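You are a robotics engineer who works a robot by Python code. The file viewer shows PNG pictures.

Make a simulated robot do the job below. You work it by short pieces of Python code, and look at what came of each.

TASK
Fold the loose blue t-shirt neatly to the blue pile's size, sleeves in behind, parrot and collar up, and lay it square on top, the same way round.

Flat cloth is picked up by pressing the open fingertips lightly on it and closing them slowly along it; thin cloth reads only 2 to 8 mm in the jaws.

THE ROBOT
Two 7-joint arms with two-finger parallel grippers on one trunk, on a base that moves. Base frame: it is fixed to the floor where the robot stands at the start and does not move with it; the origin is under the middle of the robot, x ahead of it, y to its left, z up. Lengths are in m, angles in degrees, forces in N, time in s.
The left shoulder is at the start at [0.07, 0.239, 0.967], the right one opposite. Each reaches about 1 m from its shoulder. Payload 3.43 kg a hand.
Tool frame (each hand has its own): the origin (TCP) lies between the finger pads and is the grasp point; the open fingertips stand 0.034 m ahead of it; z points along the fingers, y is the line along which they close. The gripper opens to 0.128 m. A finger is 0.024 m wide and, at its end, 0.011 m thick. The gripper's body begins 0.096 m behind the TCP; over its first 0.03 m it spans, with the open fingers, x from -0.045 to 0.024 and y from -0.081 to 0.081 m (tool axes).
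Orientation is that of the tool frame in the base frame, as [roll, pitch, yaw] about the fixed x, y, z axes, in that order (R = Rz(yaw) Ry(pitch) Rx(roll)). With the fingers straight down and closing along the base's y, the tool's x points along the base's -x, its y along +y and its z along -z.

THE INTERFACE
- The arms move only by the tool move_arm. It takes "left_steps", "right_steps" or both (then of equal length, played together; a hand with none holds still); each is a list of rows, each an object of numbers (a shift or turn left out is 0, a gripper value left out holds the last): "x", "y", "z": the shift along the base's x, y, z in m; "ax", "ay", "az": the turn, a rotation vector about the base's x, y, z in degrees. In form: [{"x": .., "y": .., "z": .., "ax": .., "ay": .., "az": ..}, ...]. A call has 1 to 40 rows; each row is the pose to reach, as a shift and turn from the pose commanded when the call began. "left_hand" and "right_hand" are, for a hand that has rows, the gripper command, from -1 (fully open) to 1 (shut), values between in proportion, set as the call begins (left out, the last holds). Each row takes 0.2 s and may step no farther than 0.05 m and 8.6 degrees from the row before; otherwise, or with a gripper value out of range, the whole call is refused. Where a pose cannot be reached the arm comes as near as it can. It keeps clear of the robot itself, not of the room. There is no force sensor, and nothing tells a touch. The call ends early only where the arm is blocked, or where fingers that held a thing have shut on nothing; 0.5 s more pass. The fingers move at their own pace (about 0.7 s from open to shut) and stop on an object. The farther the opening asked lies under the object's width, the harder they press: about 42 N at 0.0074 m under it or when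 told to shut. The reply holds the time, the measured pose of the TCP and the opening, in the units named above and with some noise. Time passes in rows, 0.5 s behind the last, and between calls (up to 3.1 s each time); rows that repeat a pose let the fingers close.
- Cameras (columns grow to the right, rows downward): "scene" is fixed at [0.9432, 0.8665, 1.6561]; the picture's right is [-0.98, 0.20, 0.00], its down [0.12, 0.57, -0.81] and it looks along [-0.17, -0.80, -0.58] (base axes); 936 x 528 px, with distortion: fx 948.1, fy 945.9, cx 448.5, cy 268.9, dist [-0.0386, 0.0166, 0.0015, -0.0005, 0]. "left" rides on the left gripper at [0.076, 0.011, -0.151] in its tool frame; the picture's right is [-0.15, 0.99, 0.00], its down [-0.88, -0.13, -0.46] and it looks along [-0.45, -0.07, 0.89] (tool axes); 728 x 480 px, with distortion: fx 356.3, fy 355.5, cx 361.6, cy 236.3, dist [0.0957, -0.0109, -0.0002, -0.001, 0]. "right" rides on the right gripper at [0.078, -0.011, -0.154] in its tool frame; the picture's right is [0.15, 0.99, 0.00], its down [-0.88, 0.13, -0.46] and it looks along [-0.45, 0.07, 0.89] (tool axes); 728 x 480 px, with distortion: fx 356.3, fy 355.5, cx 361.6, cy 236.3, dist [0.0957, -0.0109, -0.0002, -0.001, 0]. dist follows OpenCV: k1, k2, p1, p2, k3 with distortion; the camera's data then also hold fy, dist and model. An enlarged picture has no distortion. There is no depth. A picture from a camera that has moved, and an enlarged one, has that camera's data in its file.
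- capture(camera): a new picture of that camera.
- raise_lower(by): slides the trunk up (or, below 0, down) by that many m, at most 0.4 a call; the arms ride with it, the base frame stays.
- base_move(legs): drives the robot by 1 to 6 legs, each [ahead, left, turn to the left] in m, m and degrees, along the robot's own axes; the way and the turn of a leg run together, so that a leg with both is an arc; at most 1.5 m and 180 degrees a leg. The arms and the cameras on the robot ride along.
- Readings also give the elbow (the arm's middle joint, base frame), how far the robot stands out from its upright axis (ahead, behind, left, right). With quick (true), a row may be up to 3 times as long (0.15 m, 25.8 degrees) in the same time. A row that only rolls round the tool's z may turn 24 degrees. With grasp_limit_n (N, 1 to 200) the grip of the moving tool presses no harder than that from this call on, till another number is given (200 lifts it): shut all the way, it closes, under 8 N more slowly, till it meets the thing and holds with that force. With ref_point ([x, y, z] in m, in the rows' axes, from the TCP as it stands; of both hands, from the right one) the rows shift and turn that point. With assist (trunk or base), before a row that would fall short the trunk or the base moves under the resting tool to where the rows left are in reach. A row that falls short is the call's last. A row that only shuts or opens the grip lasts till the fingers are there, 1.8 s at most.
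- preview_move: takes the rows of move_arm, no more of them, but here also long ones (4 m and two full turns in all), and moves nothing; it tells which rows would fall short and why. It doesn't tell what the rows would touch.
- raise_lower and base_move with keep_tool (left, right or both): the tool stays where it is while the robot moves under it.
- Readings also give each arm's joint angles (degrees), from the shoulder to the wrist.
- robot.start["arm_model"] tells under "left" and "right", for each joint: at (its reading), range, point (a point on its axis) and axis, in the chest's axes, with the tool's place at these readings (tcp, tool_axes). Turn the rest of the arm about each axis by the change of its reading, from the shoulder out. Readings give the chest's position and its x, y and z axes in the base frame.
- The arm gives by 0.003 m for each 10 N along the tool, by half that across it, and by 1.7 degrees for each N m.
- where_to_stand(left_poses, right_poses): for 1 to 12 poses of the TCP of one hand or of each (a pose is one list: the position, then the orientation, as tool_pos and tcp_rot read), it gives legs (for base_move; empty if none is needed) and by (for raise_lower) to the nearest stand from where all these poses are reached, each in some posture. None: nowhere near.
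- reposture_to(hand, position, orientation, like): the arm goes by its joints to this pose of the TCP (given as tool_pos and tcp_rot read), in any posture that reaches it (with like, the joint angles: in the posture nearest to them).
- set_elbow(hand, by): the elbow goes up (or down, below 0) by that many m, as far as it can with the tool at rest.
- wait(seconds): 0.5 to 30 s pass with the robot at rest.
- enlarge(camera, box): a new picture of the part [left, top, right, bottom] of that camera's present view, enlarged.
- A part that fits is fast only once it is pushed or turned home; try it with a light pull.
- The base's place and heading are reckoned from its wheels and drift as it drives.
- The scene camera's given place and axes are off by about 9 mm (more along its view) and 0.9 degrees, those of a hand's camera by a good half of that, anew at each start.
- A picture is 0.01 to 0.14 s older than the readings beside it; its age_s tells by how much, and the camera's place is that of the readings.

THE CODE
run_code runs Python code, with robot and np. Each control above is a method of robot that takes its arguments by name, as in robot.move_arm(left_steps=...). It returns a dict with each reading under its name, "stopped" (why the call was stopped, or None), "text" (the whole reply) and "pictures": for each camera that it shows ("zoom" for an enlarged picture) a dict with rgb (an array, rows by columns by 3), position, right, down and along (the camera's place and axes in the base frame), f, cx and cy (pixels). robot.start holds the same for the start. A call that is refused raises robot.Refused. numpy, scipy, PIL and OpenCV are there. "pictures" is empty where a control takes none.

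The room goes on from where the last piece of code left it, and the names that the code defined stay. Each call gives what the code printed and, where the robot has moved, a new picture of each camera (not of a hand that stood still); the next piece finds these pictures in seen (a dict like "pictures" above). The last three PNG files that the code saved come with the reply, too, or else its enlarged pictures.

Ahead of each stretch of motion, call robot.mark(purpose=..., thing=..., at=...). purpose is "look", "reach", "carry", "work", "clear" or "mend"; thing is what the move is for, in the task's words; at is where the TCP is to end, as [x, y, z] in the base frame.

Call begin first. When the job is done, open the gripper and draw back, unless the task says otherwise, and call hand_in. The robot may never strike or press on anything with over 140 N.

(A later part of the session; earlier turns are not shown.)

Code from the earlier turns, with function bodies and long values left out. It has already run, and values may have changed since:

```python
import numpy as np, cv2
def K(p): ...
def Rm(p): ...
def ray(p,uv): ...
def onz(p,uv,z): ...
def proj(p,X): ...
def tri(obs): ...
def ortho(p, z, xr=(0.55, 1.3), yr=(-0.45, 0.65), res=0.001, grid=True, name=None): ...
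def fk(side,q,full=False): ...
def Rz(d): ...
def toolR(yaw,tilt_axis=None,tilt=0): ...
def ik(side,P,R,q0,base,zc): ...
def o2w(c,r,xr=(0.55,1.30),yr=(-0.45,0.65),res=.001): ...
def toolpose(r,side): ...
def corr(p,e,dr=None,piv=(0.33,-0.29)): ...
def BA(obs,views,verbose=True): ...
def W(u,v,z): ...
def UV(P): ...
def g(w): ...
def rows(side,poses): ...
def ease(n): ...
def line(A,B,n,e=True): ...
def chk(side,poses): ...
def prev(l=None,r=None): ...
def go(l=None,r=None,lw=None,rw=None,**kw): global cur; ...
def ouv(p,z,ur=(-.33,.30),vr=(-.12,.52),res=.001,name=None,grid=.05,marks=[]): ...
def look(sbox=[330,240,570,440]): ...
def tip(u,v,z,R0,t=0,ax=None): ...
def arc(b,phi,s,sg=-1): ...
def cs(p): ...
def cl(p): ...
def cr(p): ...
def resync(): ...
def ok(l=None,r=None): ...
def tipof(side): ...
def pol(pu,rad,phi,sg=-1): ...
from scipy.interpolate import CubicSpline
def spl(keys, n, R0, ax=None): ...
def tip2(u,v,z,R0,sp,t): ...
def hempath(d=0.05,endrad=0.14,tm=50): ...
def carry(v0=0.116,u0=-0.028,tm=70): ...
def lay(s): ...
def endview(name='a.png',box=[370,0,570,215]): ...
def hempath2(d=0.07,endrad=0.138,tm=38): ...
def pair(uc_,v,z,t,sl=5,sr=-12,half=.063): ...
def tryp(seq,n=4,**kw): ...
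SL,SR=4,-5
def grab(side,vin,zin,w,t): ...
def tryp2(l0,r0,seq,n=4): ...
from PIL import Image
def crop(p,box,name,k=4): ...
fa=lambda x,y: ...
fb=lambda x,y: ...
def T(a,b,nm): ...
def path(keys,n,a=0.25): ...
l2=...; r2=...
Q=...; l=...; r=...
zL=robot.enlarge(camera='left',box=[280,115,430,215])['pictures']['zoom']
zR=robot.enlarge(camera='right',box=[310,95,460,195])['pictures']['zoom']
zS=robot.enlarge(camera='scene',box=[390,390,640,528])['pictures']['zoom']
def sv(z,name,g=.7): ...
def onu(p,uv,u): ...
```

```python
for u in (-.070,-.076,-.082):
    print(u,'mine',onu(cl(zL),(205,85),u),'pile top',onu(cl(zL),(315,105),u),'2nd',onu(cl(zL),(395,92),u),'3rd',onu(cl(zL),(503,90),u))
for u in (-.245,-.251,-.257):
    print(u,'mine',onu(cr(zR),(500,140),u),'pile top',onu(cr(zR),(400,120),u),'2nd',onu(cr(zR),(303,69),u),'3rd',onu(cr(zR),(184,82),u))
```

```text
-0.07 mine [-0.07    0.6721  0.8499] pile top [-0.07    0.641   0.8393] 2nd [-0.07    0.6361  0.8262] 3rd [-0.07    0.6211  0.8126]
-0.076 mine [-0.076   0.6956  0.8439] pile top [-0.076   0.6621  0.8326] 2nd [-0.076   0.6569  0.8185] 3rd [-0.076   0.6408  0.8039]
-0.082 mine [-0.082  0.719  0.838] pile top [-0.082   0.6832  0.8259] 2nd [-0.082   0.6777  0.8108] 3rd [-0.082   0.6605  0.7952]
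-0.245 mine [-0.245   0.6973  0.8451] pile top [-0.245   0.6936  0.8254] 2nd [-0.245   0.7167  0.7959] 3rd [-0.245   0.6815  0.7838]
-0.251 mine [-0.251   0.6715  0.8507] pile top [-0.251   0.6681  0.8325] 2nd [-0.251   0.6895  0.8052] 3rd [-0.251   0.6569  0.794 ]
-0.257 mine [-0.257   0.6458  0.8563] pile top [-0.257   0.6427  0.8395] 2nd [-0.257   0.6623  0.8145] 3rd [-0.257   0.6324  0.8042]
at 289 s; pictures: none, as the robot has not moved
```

```python
zL=robot.enlarge(camera='left',box=[360,160,600,350])['pictures']['zoom']
zR=robot.enlarge(camera='right',box=[140,140,380,330])['pictures']['zoom']
sv(zL,'a.png',.6); sv(zR,'b.png',.6)
def onv(p,uv,v_):
    v=ray(p,uv); o=np.array(p['position']); a=UV(o); d=UV(o+v)-a; return a+d*(v_-a[1])/d[1]
print(zL['rgb'].shape)
for nm,z_,cc in(('a.png',zL,cl),('b.png',zR,cr)):
    im=cv2.imread(nm)
    for zz in np.arange(.78,.871,.01):
        p=proj(cc(z_),[W(u,.472,zz) for u in np.linspace(-.253,-.072,8)])
        cv2.polylines(im,[np.round(p).astype(np.int32)],False,(0,255,255),1,cv2.LINE_AA)
        q=p[-1] if nm=='a.png' else p[0]
        cv2.putText(im,f'{zz*100:.0f}',(int(q[0])-8,int(q[1])-6),cv2.FONT_HERSHEY_SIMPLEX,.4,(0,255,255),1)
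    cv2.imwrite(nm,cv2.resize(im,None,fx=1.5,fy=1.5))
```

```text
(479, 728, 3)
at 293 s; pictures: a.png, b.png
```

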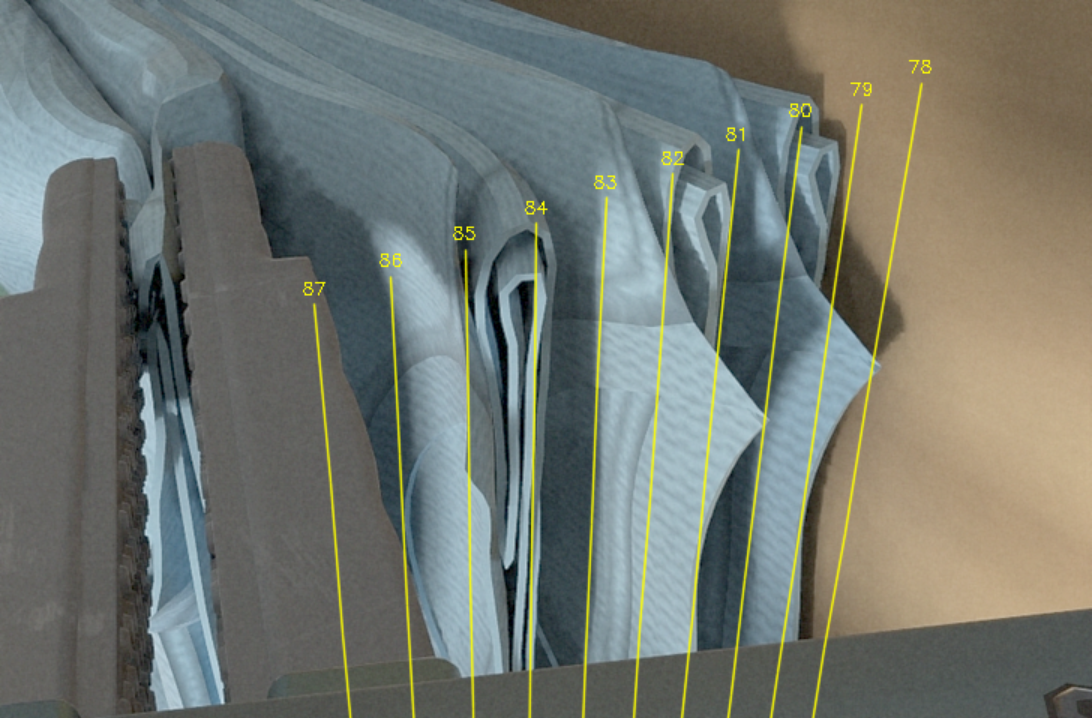

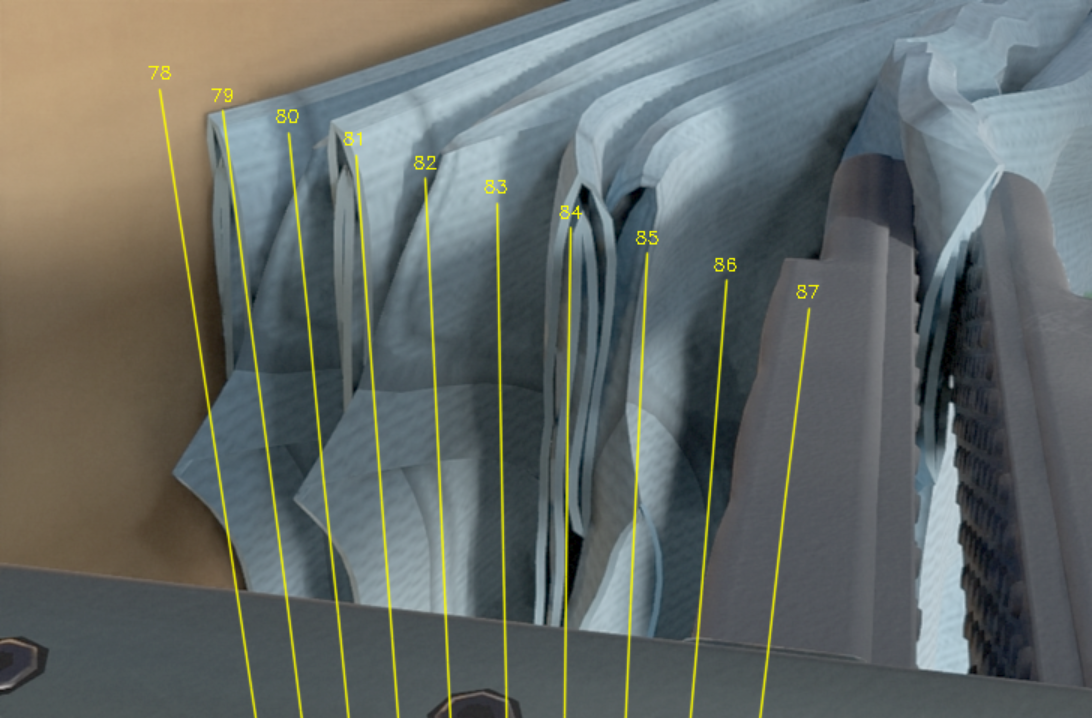

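```python
l,r,Q=path([[0,-.163,.530,.864,-68],[1,-.163,.526,.859,-68.5],[2,-.163,.523,.854,-69]],4,a=.4)
if ok(l,r):
    robot.mark(purpose='carry',thing='loose blue t-shirt (folded)',at=[float(x) for x in l[-1][0]])
    go(l,r)
    l,r,Q=path([[0,-.163,.523,.854,-69],[1,-.163,.5225,.8565,-69],[2,-.163,.522,.858,-69]],2,a=1)
    if ok(l,r):
        robot.mark(purpose='clear',thing='loose blue t-shirt (folded)',at=[float(x) for x in l[-1][0]])
        go(l,r,lw=.025,rw=.025)
    robot.enlarge(camera='left',box=[290,120,590,350]);robot.enlarge(camera='right',box=[150,100,450,330]);robot.enlarge(camera='scene',box=[390,390,640,528])
```

```text
left uvz [-0.0891  0.4919  0.8657] err mm [-0.5  0.6 -0.5] deg [-0.1 -0.1  0.3] w 0.0074 q [108.8, 21.7, -139.1, 107.5, -93.1, 114.0, 80.7]
right uvz [-0.2386  0.4923  0.8659] err mm [-0.6  0.9 -0.2] deg [-0.1  0.1 -0.1] w 0.0074 q [70.3, -4.7, -92.7, 108.2, -154.5, 37.7, -42.7]
t 298.8 chest z 1.0776
left uvz [-0.0891  0.4909  0.8699] err mm [-0.5  0.5 -0.3] deg [-0.1 -0.1  0.3] w 0.0252 q [109.2, 21.7, -138.9, 107.7, -92.8, 114.3, 80.4]
right uvz [-0.2382  0.4908  0.8698] err mm [-0.2  0.4 -0.3] deg [-0.1  0.1 -0.1] w 0.0255 q [70.7, -4.5, -92.4, 108.5, -154.0, 37.9, -42.6]
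t 299.9 chest z 1.0776
at 300 s; pictures: scene, right, left, 417_zoom.png, 418_zoom.png, 419_zoom.png
```

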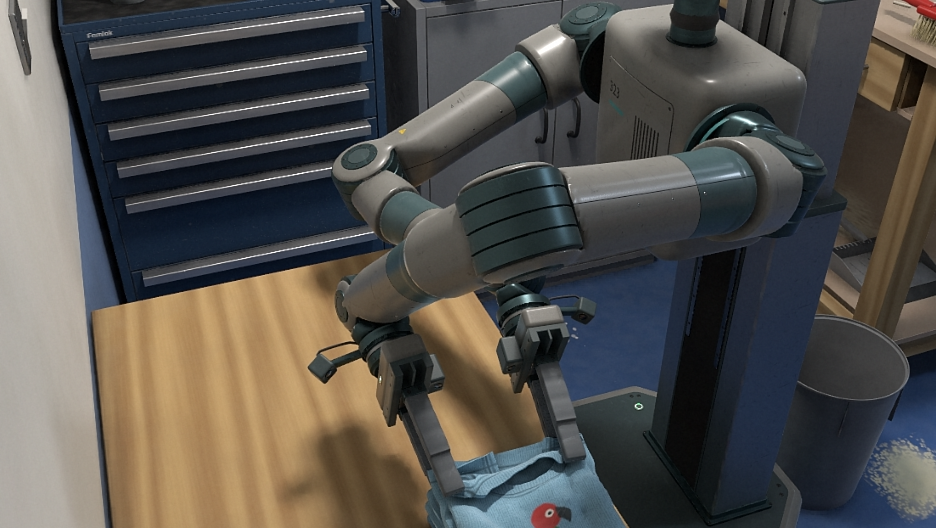

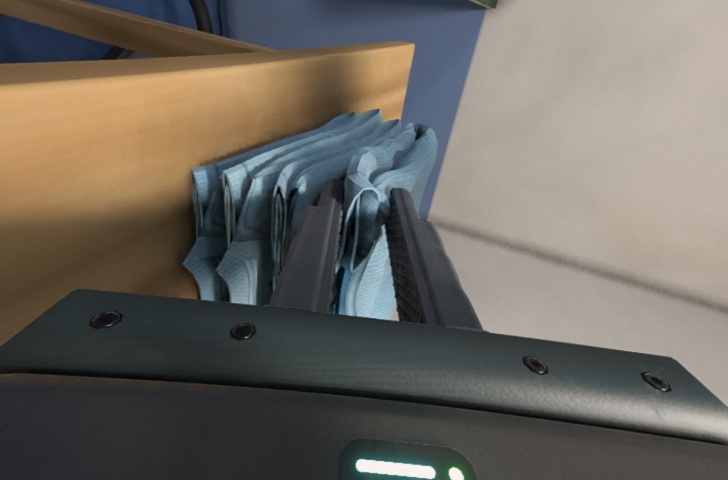

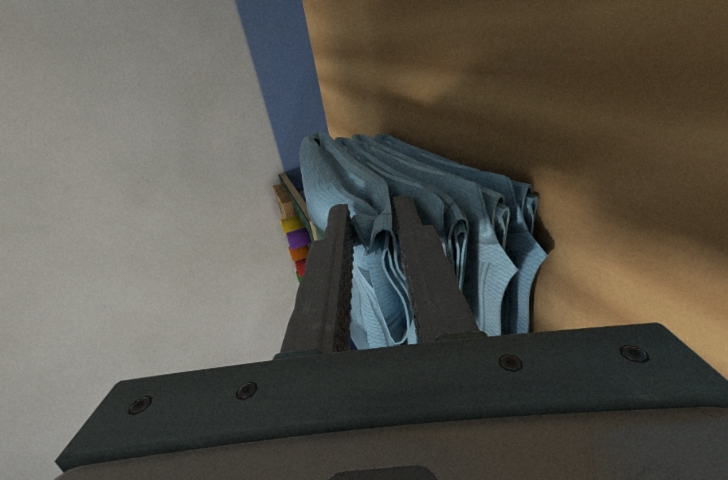

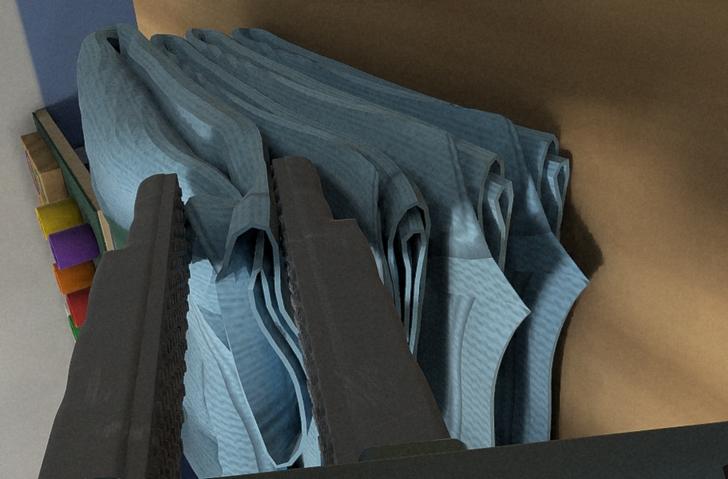

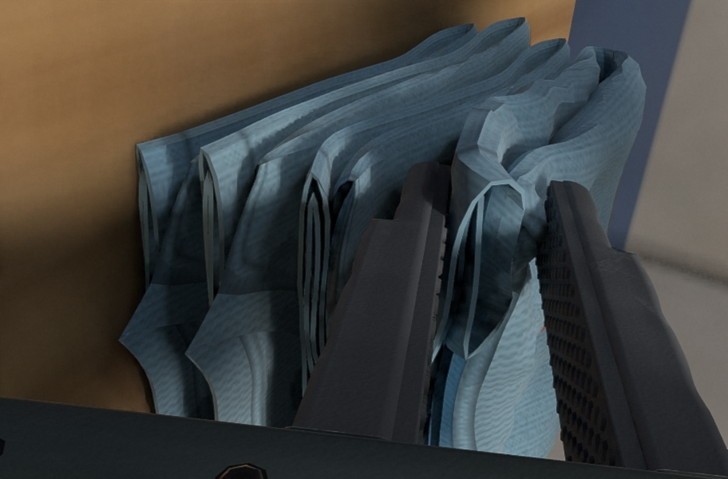

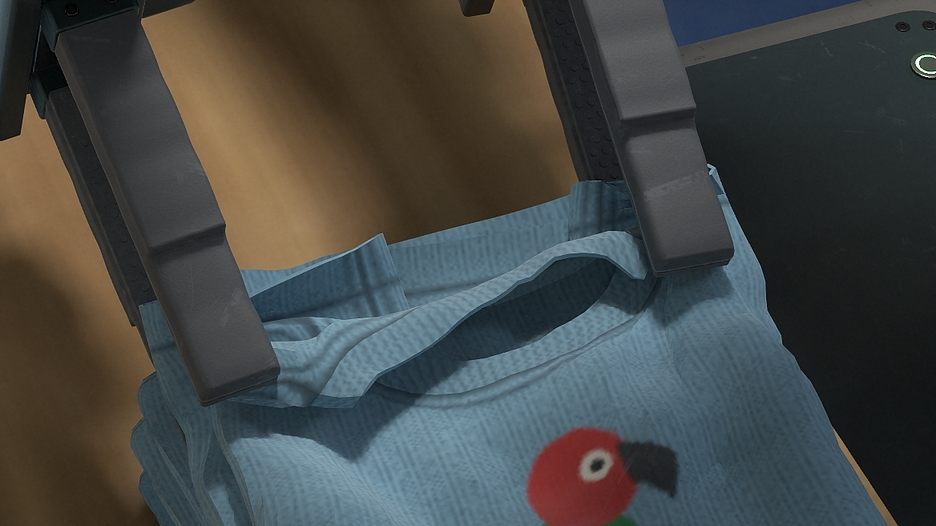

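```python
l,r,Q=path([[0,-.163,.522,.858,-69],[1,-.163,.495,.8565,-69],[2,-.163,.465,.855,-69],[3,-.163,.435,.856,-69]],14,a=.5)
if ok(l,r):
    robot.mark(purpose='clear',thing='loose blue t-shirt (folded)',at=[float(x) for x in l[-1][0]])
    go(l,r)
    robot.enlarge(camera='left',box=[270,120,570,350]);robot.enlarge(camera='right',box=[180,100,480,330]);robot.enlarge(camera='scene',box=[390,390,640,528])
```

```text
left uvz [-0.0889  0.4035  0.8682] err mm [-0.3  0.2  0. ] deg [0.  0.1 0.2] w 0.0252 q [108.6, 10.3, -137.2, 103.0, -83.2, 113.6, 83.9]
right uvz [-0.2383  0.4037  0.8685] err mm [-0.4  0.3  0.4] deg [-0.1  0.1 -0.2] w 0.0255 q [68.2, 6.9, -90.3, 120.7, -152.7, 40.0, -46.4]
t 303.3 chest z 1.0761
at 303 s; pictures: scene, right, left, 423_zoom.png, 424_zoom.png, 425_zoom.png
```

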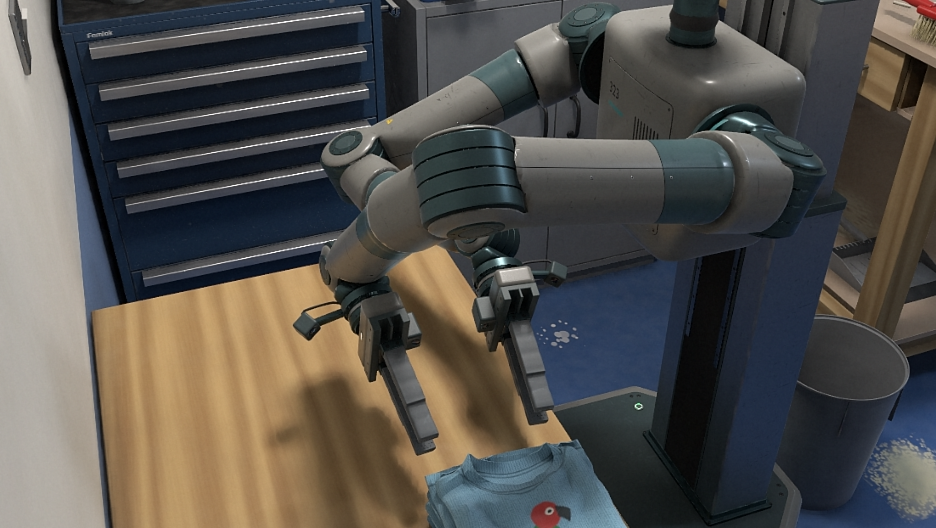

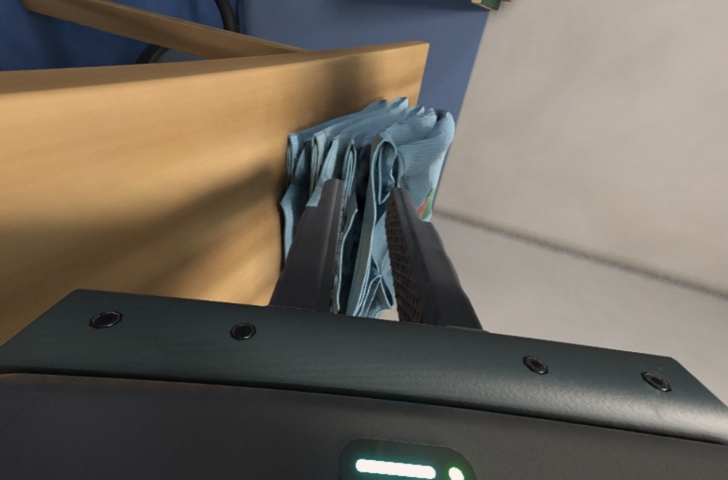

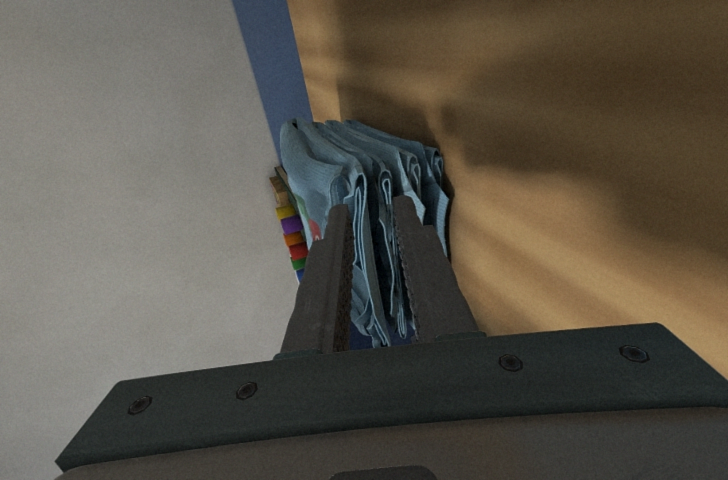

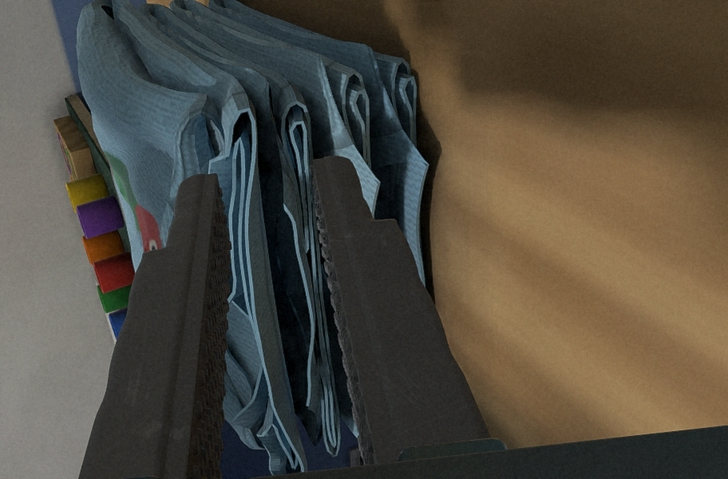

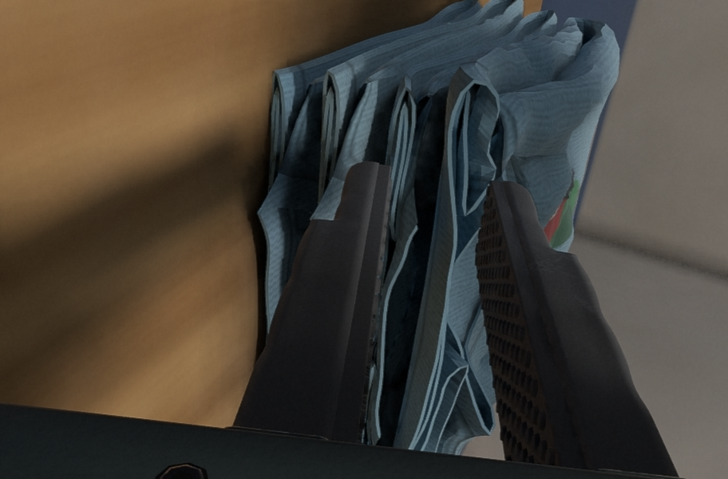

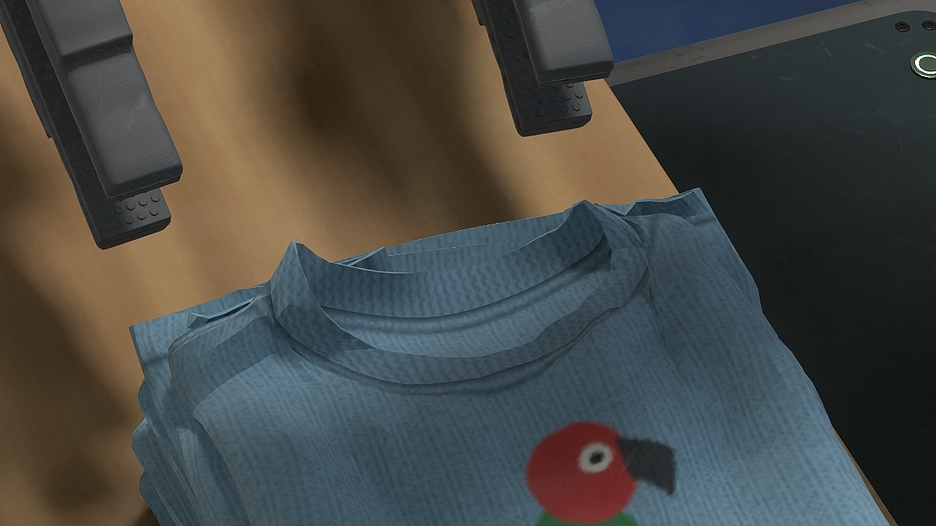

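```python
zL=robot.enlarge(camera='left',box=[250,100,470,350])['pictures']['zoom']
zR=robot.enlarge(camera='right',box=[265,85,485,325])['pictures']['zoom']
zS=robot.enlarge(camera='scene',box=[400,410,640,528])['pictures']['zoom']
def svb(z,name,g=.6,k=2):
    a=z['rgb'].astype(float)/255; im=Image.fromarray((a**g*255).astype('u1')); im.resize((im.width*k,im.height*k),Image.LANCZOS).save(name)
svb(zL,'a.png'); svb(zR,'b.png'); svb(zS,'c.png',.8,1)
print(zL['rgb'].shape,zS['rgb'].shape)
```

```text
(479, 728, 3) (526, 936, 3)
at 303 s; pictures: a.png, b.png, c.png
```

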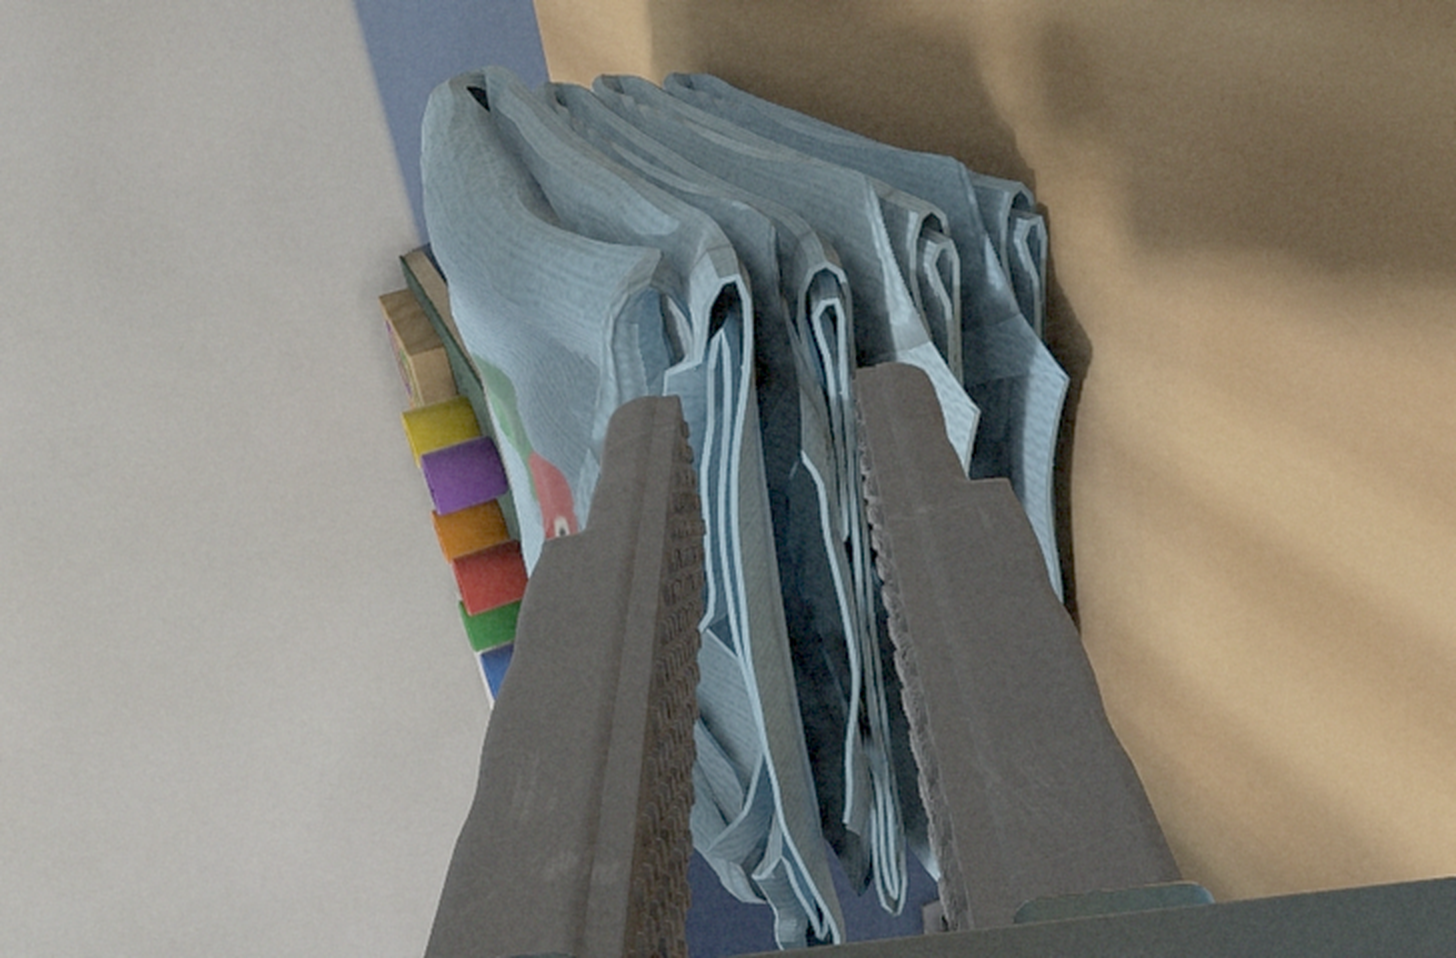

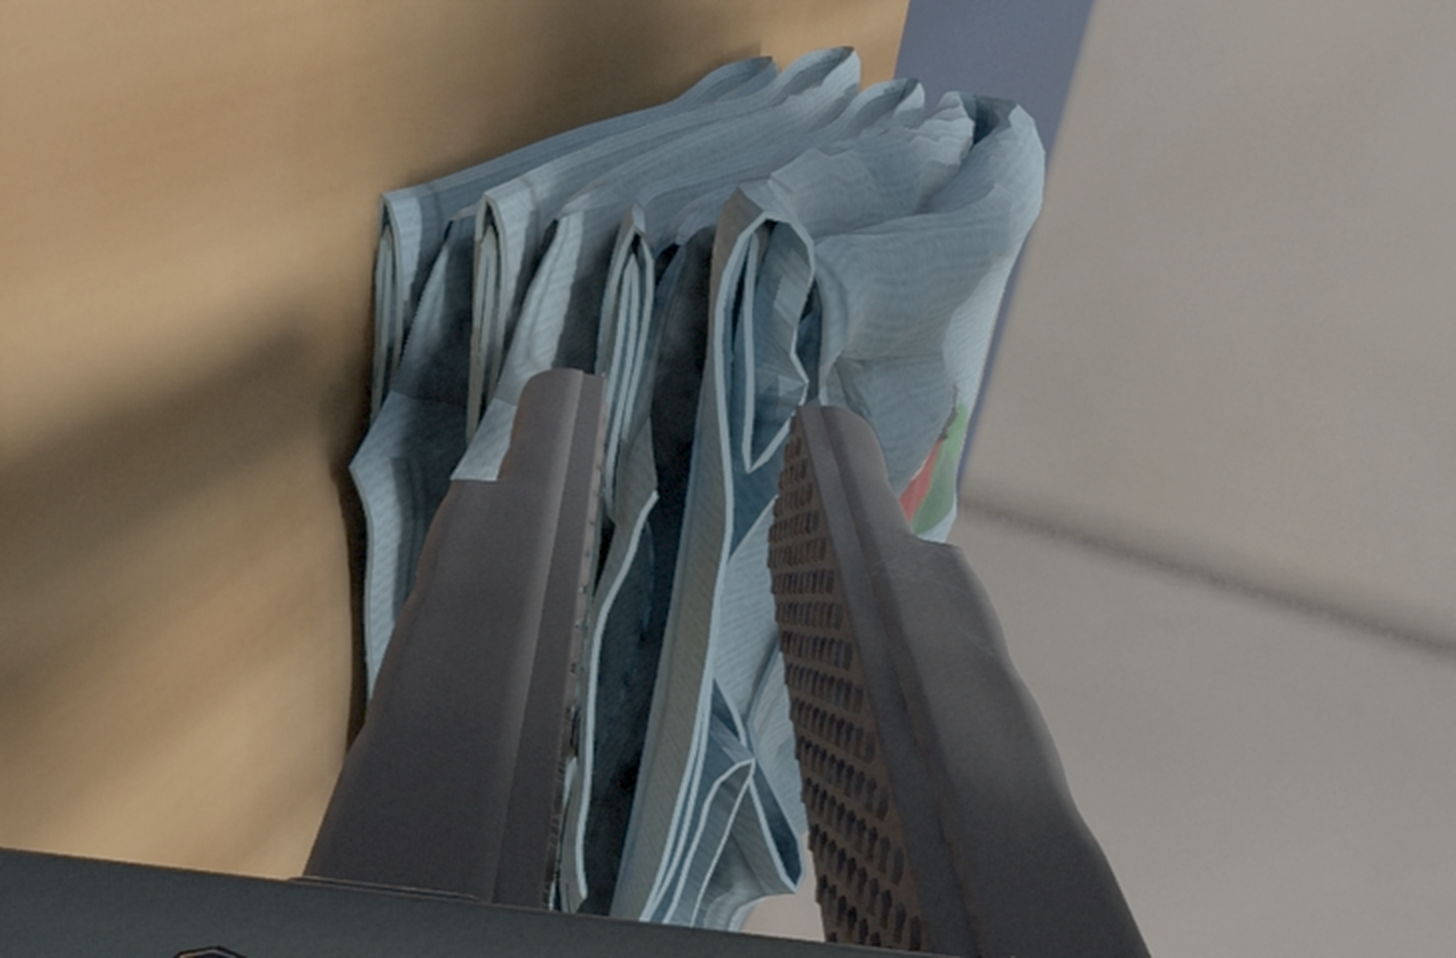

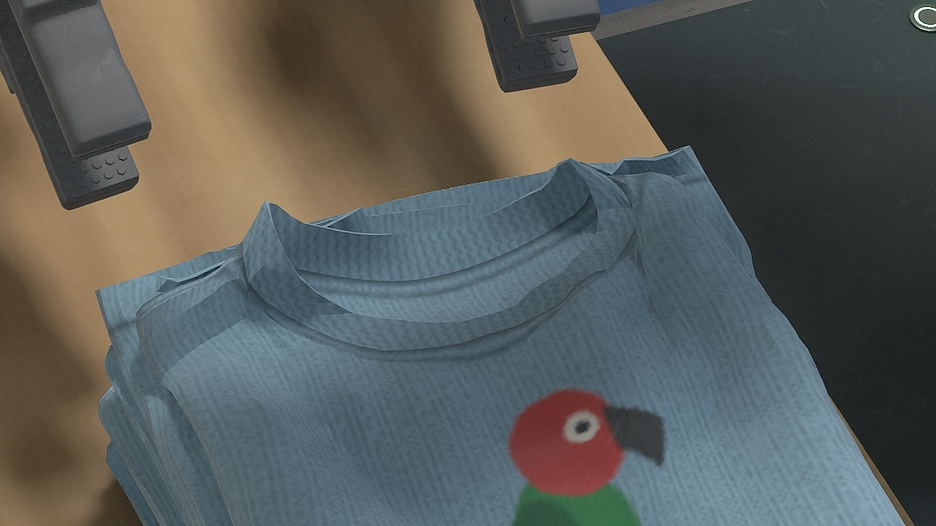

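```python
Lc,Rc,Sc=cl(zL),cr(zR),cs(zS)
h=lambda x,y:(x/2,y/2)
def TT(nm,*o):
    X,e=tri(list(o)); print(nm,UV(X),e); return UV(X)
TT('eye',(Lc,h(562,528)),(Sc,(582,427)))
TT('far hem corner',(Lc,h(733,280)),(Sc,(97,291)))
TT('near hem corner',(Rc,h(768,218)),(Sc,(689,147)))
TT('far collar tip',(Rc,h(797,890)),(Sc,(268,203)))
TT('far shoulder corner',(Lc,h(655,287)),(Sc,(137,318)))
TT('hem flap',(Rc,h(752,762)),(Sc,(362,208)))
TT('near collar tip',(Lc,h(715,855)),(Sc,(570,160)))
TT('pile top near hem corner',(Lc,h(895,912)),(Rc,h(637,230)))
TT('pile top far collar tip',(Lc,h(803,456)),(Rc,h(584,897)))
TT('pile top near collar tip',(Lc,h(848,825)),(Rc,h(656,495)))
```

```text
eye [-0.1766  0.5891  0.8694] [0.0012, 0.0012]
far hem corner [-0.0749  0.4777  0.8461] [0.0021, 0.0021]
near hem corner [-0.2584  0.4862  0.8478] [0.0005, 0.0005]
far collar tip [-0.1203  0.4913  0.8785] [0.0009, 0.0009]
far shoulder corner [-0.0803  0.4986  0.8546] [0.0021, 0.0021]
hem flap [-0.1501  0.4892  0.8637] [0.0011, 0.0011]
near collar tip [-0.2166  0.493   0.8668] [0.0025, 0.0025]
pile top near hem corner [-0.2513  0.4839  0.8274] [0.0013, 0.0013]
pile top far collar tip [-0.1129  0.4733  0.8389] [0.0011, 0.0011]
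pile top near collar tip [-0.2085  0.4753  0.8401] [0.0007, 0.0007]
at 303 s; pictures: none, as the robot has not moved
```

```python
def path2(keys,n,a=0.25):
    # keys: s,u,v,z,t,sl,sr,half
    keys=np.array(keys,float); c=CubicSpline(keys[:,0],keys[:,1:],bc_type='natural')
    tt=np.arange(1,n+1)/n; ss=a*tt+(1-a)*(0.5-0.5*np.cos(np.pi*tt))
    Q=[c(keys[0,0]+(keys[-1,0]-keys[0,0])*s) for s in ss]
    P=[pair(*q[:4],sl=q[4],sr=q[5],half=q[6]) for q in Q]
    return [p[0] for p in P],[p[1] for p in P],np.array(Q)
for half,sl,sr,t in [(.05,10,-12,-66),(.05,14,-8,-66),(.05,14,-14,-66),(.047,16,-10,-66),(.055,8,-8,-66)]:
    l,r,Q=path2([[0,-.163,.435,.856,-69,SL,SR,.072],[1,-.163,.445,.905,-68,(SL+sl)/2,(SR+sr)/2,.066],[2,-.164,.53,.935,t,sl,sr,half+.003],[3,-.165,.625,.915,t,sl,sr,half]],12)
    l2,r2,Q2=path2([[0,-.165,.625,.915,t,sl,sr,half],[1,-.165,.625,.875,t,sl,sr,half],[2,-.165,.58,.868,t,sl,sr,half],[3,-.165,.5,.862,t,sl,sr,half],[4,-.165,.43,.858,t,sl,sr,half]],14)
    print(half,sl,sr,t,ok(l+l2,r+r2))
```

```text
0.05 10 -12 -66 True
0.05 14 -8 -66 True
0.05 14 -14 -66 True
0.047 16 -10 -66 True
0.055 8 -8 -66 True
at 303 s; pictures: scene
```

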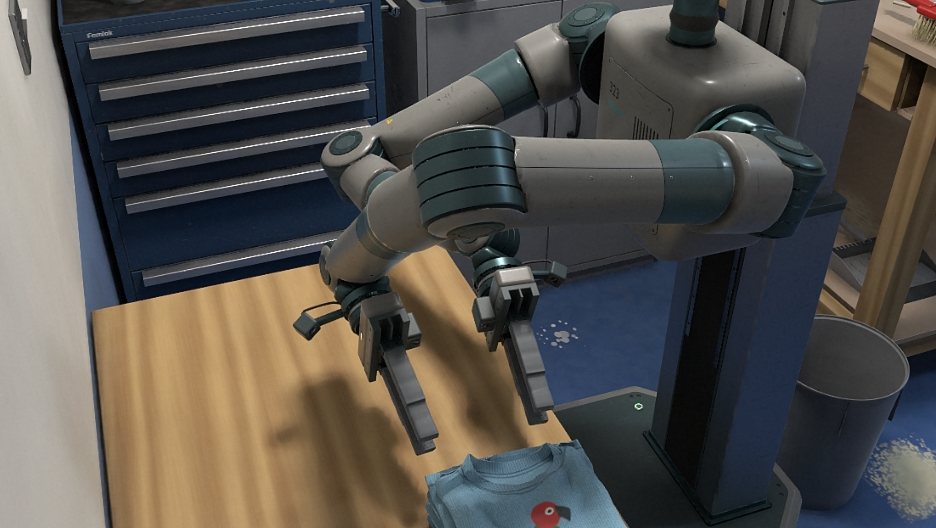

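```python
half,sl,sr,t=.048,13,-13,-66
l,r,Q=path2([[0,-.163,.435,.856,-69,SL,SR,.072],[1,-.163,.445,.905,-68,7,-8,.066],[2,-.164,.525,.938,t,12,-12,half+.003],[3,-.166,.61,.925,t,sl,sr,half]],11)
print(Q[:,1:3].round(3).tolist())
if ok(l,r):
    robot.mark(purpose='reach',thing='loose blue t-shirt on the pile (smooth its collar half)',at=[float(x) for x in l[-1][0]])
    go(l,r,lw=.013,rw=.013)
    zL=robot.enlarge(camera='left',box=[340,80,728,350])['pictures']['zoom']
    zR=robot.enlarge(camera='right',box=[0,60,388,330])['pictures']['zoom']
    svb(zL,'a.png',.7); svb(zR,'b.png',.7)
```

```text
[[0.434, 0.862], [0.433, 0.872], [0.434, 0.886], [0.442, 0.902], [0.464, 0.919], [0.497, 0.932], [0.531, 0.938], [0.561, 0.937], [0.584, 0.932], [0.601, 0.928], [0.61, 0.925]]
left uvz [-0.111   0.5804  0.9388] err mm [-0.7  0.7  0.3] deg [-0.1  0.   0.2] w 0.0133 q [122.3, 30.8, -146.7, 109.1, -89.1, 111.8, 69.3]
right uvz [-0.2225  0.5797  0.9383] err mm [-0.8 -0.  -0.2] deg [ 0.1  0.  -0.1] w 0.0129 q [76.7, -18.5, -86.5, 96.3, -150.0, 48.8, -42.7]
t 306.1 chest z 1.0764
at 306 s; pictures: scene, right, left, a.png, b.png
```

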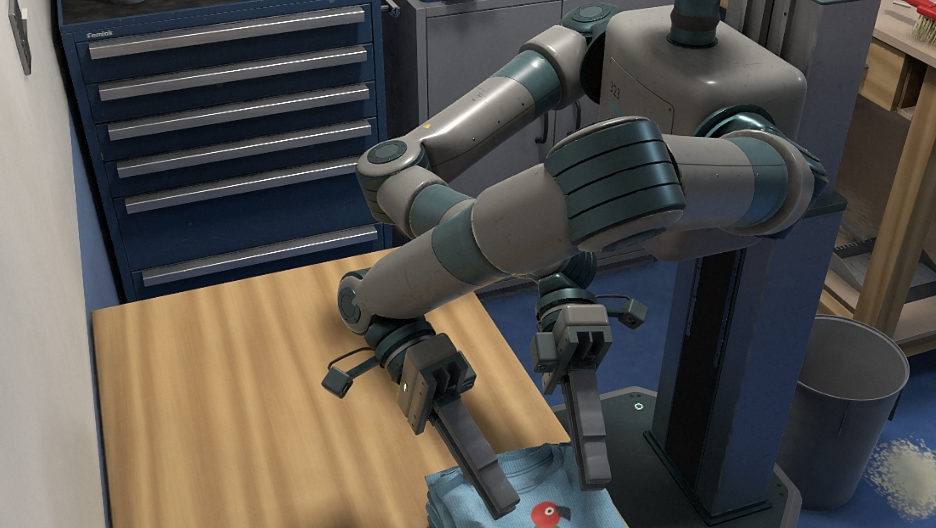

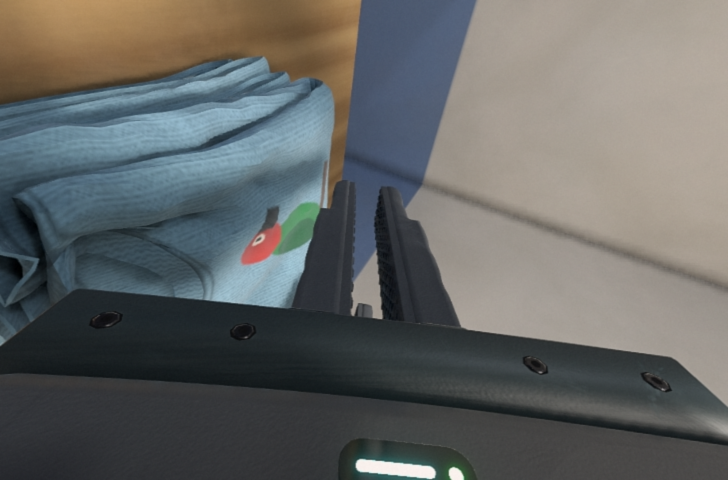

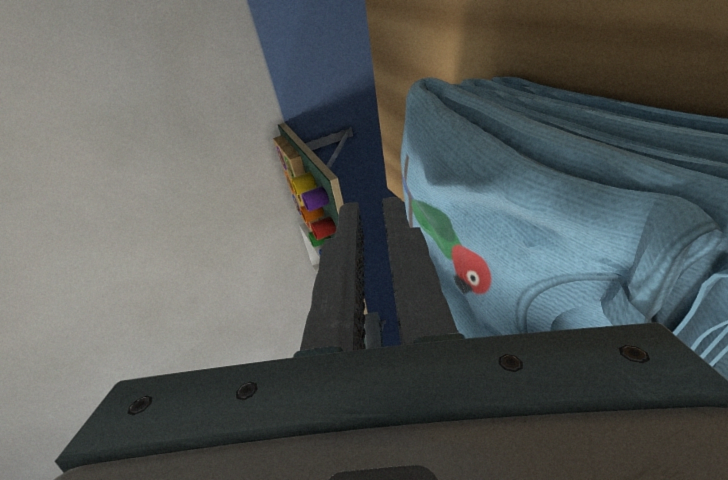

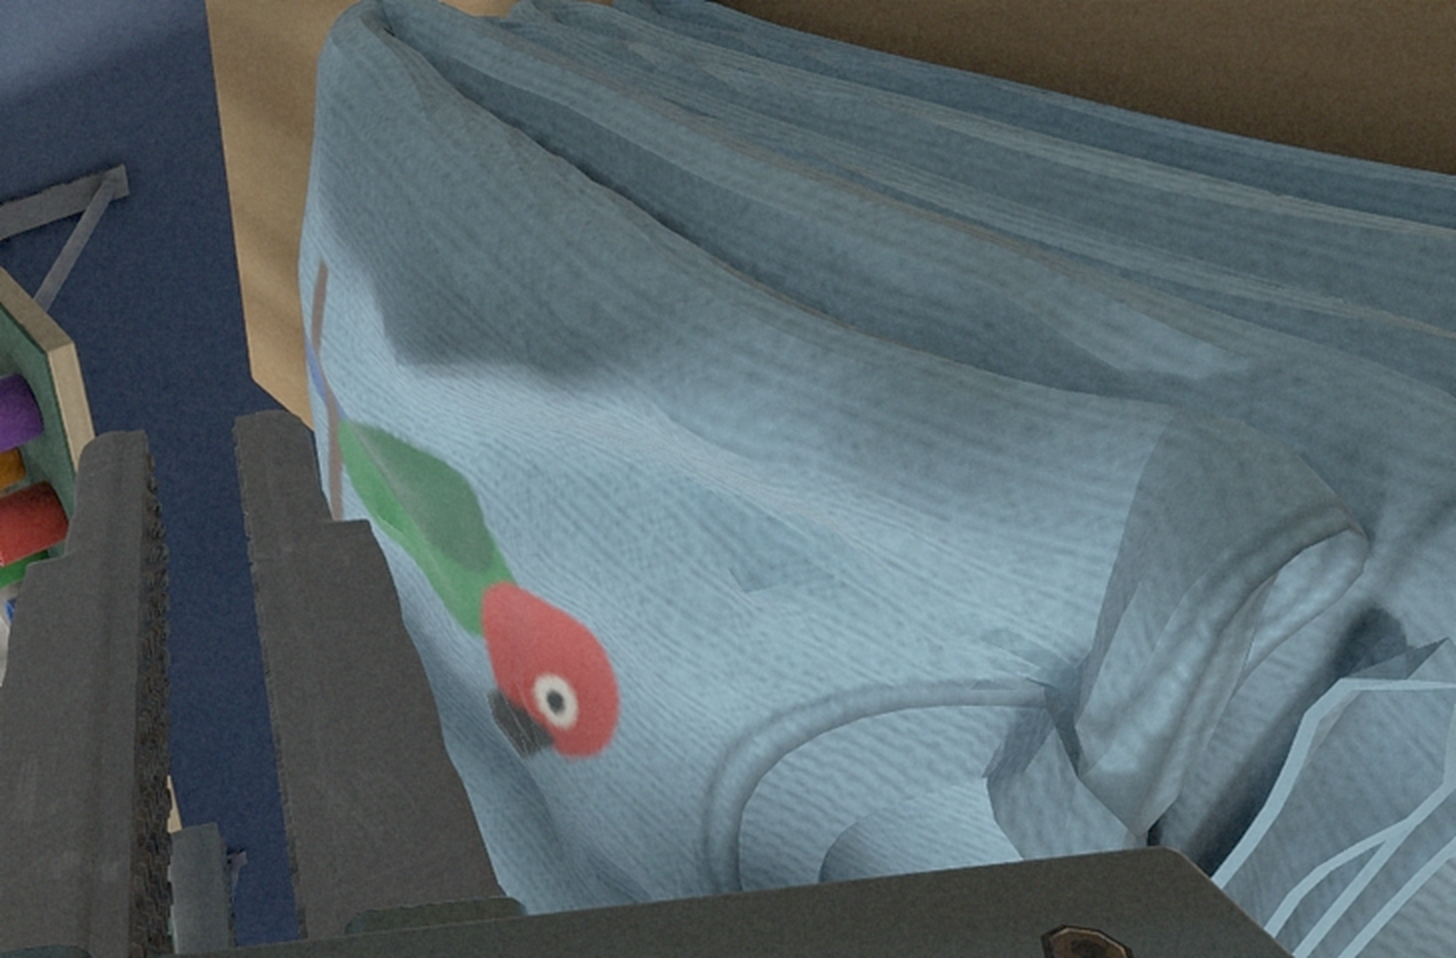

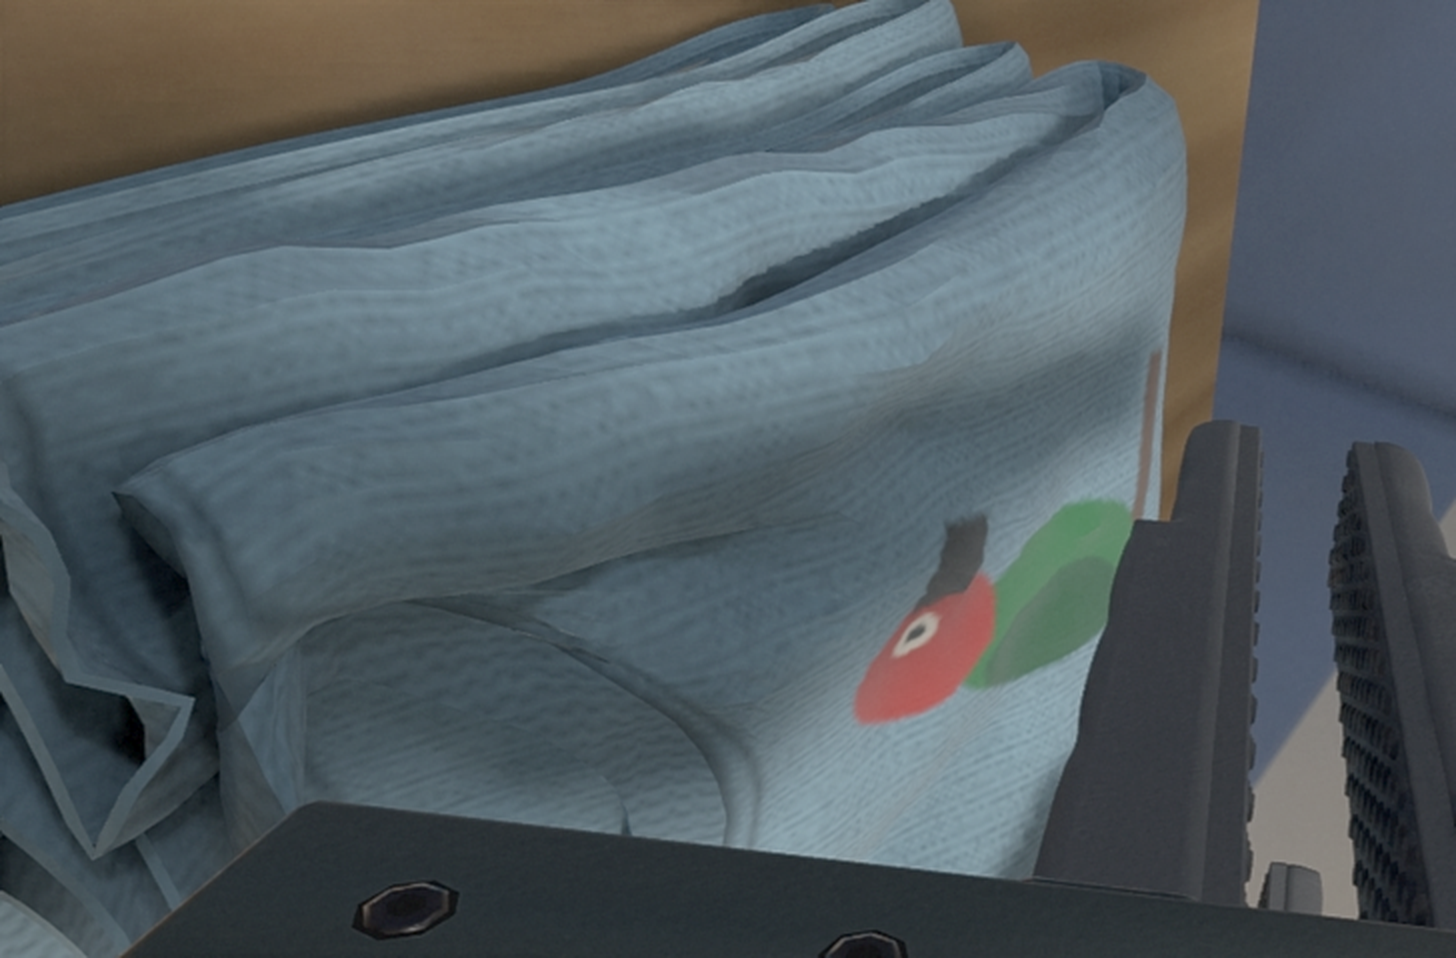

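```python
Lo,Ro,So=Lc,Rc,Sc
Lc,Rc=cl(zL),cr(zR)
TT('eye',(Lc,h(555,700)),(Rc,h(916,633)))
TT('perch near end',(Lc,h(336,518)),(Rc,h(1156,352)))
TT('head/body junction far',(Lc,h(510,583)),(Rc,h(965,685)))
TT('beak tip',(Lc,h(492,693)),(Rc,h(985,516)))
TT('near shoulder corner',(Rc,h(115,493)),(So,(672,182)))
TT('near fold corner (2 poses)',(Rc,h(1120,64)),(Ro,h(985,97)))
TT('pile top near fold corner',(Rc,h(1015,43)),(Ro,h(915,80)))
pL=seen['left']; pR=seen['right']
TT('far fold corner',(cl(pL),(424,79)),(Lo,h(475,70)))
TT('pile top far fold corner',(cl(pL),(465,80)),(Lo,h(555,83)))
TT('far shoulder corner',(Lc,h(1362,535)),(So,(137,318)))
TT('far shoulder kink',(Lc,h(1172,408)),(So,(163,385)))
for z in (.86,.87,.88): print('perch far end',UV(onz(Lc,h(323,264),z)))
```

```text
eye [-0.1782  0.5857  0.8703] [0.0013, 0.0013]
perch near end [-0.1938  0.6746  0.8655] [0.0008, 0.0008]
head/body junction far [-0.1566  0.5984  0.8714] [0.0016, 0.0016]
beak tip [-0.1925  0.6045  0.8709] [0.0009, 0.0009]
near shoulder corner [-0.2472  0.4978  0.8485] [0.0005, 0.0005]
near fold corner (2 poses) [-0.2501  0.6751  0.8511] [0.0005, 0.0005]
pile top near fold corner [-0.2515  0.6665  0.8328] [0.0, 0.0]
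far fold corner [-0.0713  0.6734  0.8495] [0.0003, 0.0003]
pile top far fold corner [-0.0747  0.6543  0.831 ] [0.0016, 0.0016]
far shoulder corner [-0.0811  0.4968  0.8532] [0.0026, 0.0026]
far shoulder kink [-0.081   0.5188  0.8479] [0.0021, 0.0021]
perch far end [-0.1286  0.6837  0.86  ]
perch far end [-0.1178  0.6662  0.87  ]
perch far end [-0.1071  0.6487  0.88  ]
at 306 s; pictures: none, as the robot has not moved
```

```python
K_=lambda s,v,z:[s,-.166,v,z,t,sl,sr,half]
l,r,Q=path2([K_(0,.61,.925),K_(1,.632,.897),K_(2,.632,.876),K_(3,.607,.871),K_(4,.575,.868),K_(5,.545,.865)],14,a=.6)
print(Q[:,1:3].round(3).tolist())
if ok(l,r):
    robot.mark(purpose='work',thing='loose blue t-shirt on the pile (smooth its collar half)',at=[float(x) for x in l[-1][0]])
    go(l,r)
    robot.enlarge(camera='left',box=[290,70,620,350]);robot.enlarge(camera='right',box=[110,50,440,330]);robot.enlarge(camera='scene',box=[400,410,640,528])
```

```text
[[0.616, 0.918], [0.623, 0.91], [0.63, 0.901], [0.634, 0.891], [0.635, 0.882], [0.631, 0.875], [0.622, 0.872], [0.609, 0.871], [0.595, 0.87], [0.582, 0.869], [0.571, 0.868], [0.561, 0.867], [0.552, 0.866], [0.545, 0.865]]
left uvz [-0.1104  0.515   0.8779] err mm [-0.1  0.2 -0.6] deg [-0.1  0.   0.1] w 0.0133 q [111.7, 25.0, -140.5, 106.5, -86.1, 112.9, 78.5]
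right uvz [-0.2223  0.5155  0.8784] err mm [-0.7  0.7 -0.1] deg [ 0.2  0.  -0.1] w 0.0129 q [70.2, -9.6, -90.3, 105.9, -157.5, 48.8, -41.2]
t 309.5 chest z 1.077
at 311 s; pictures: scene, right, left, 443_zoom.png, 444_zoom.png, 445_zoom.png
```

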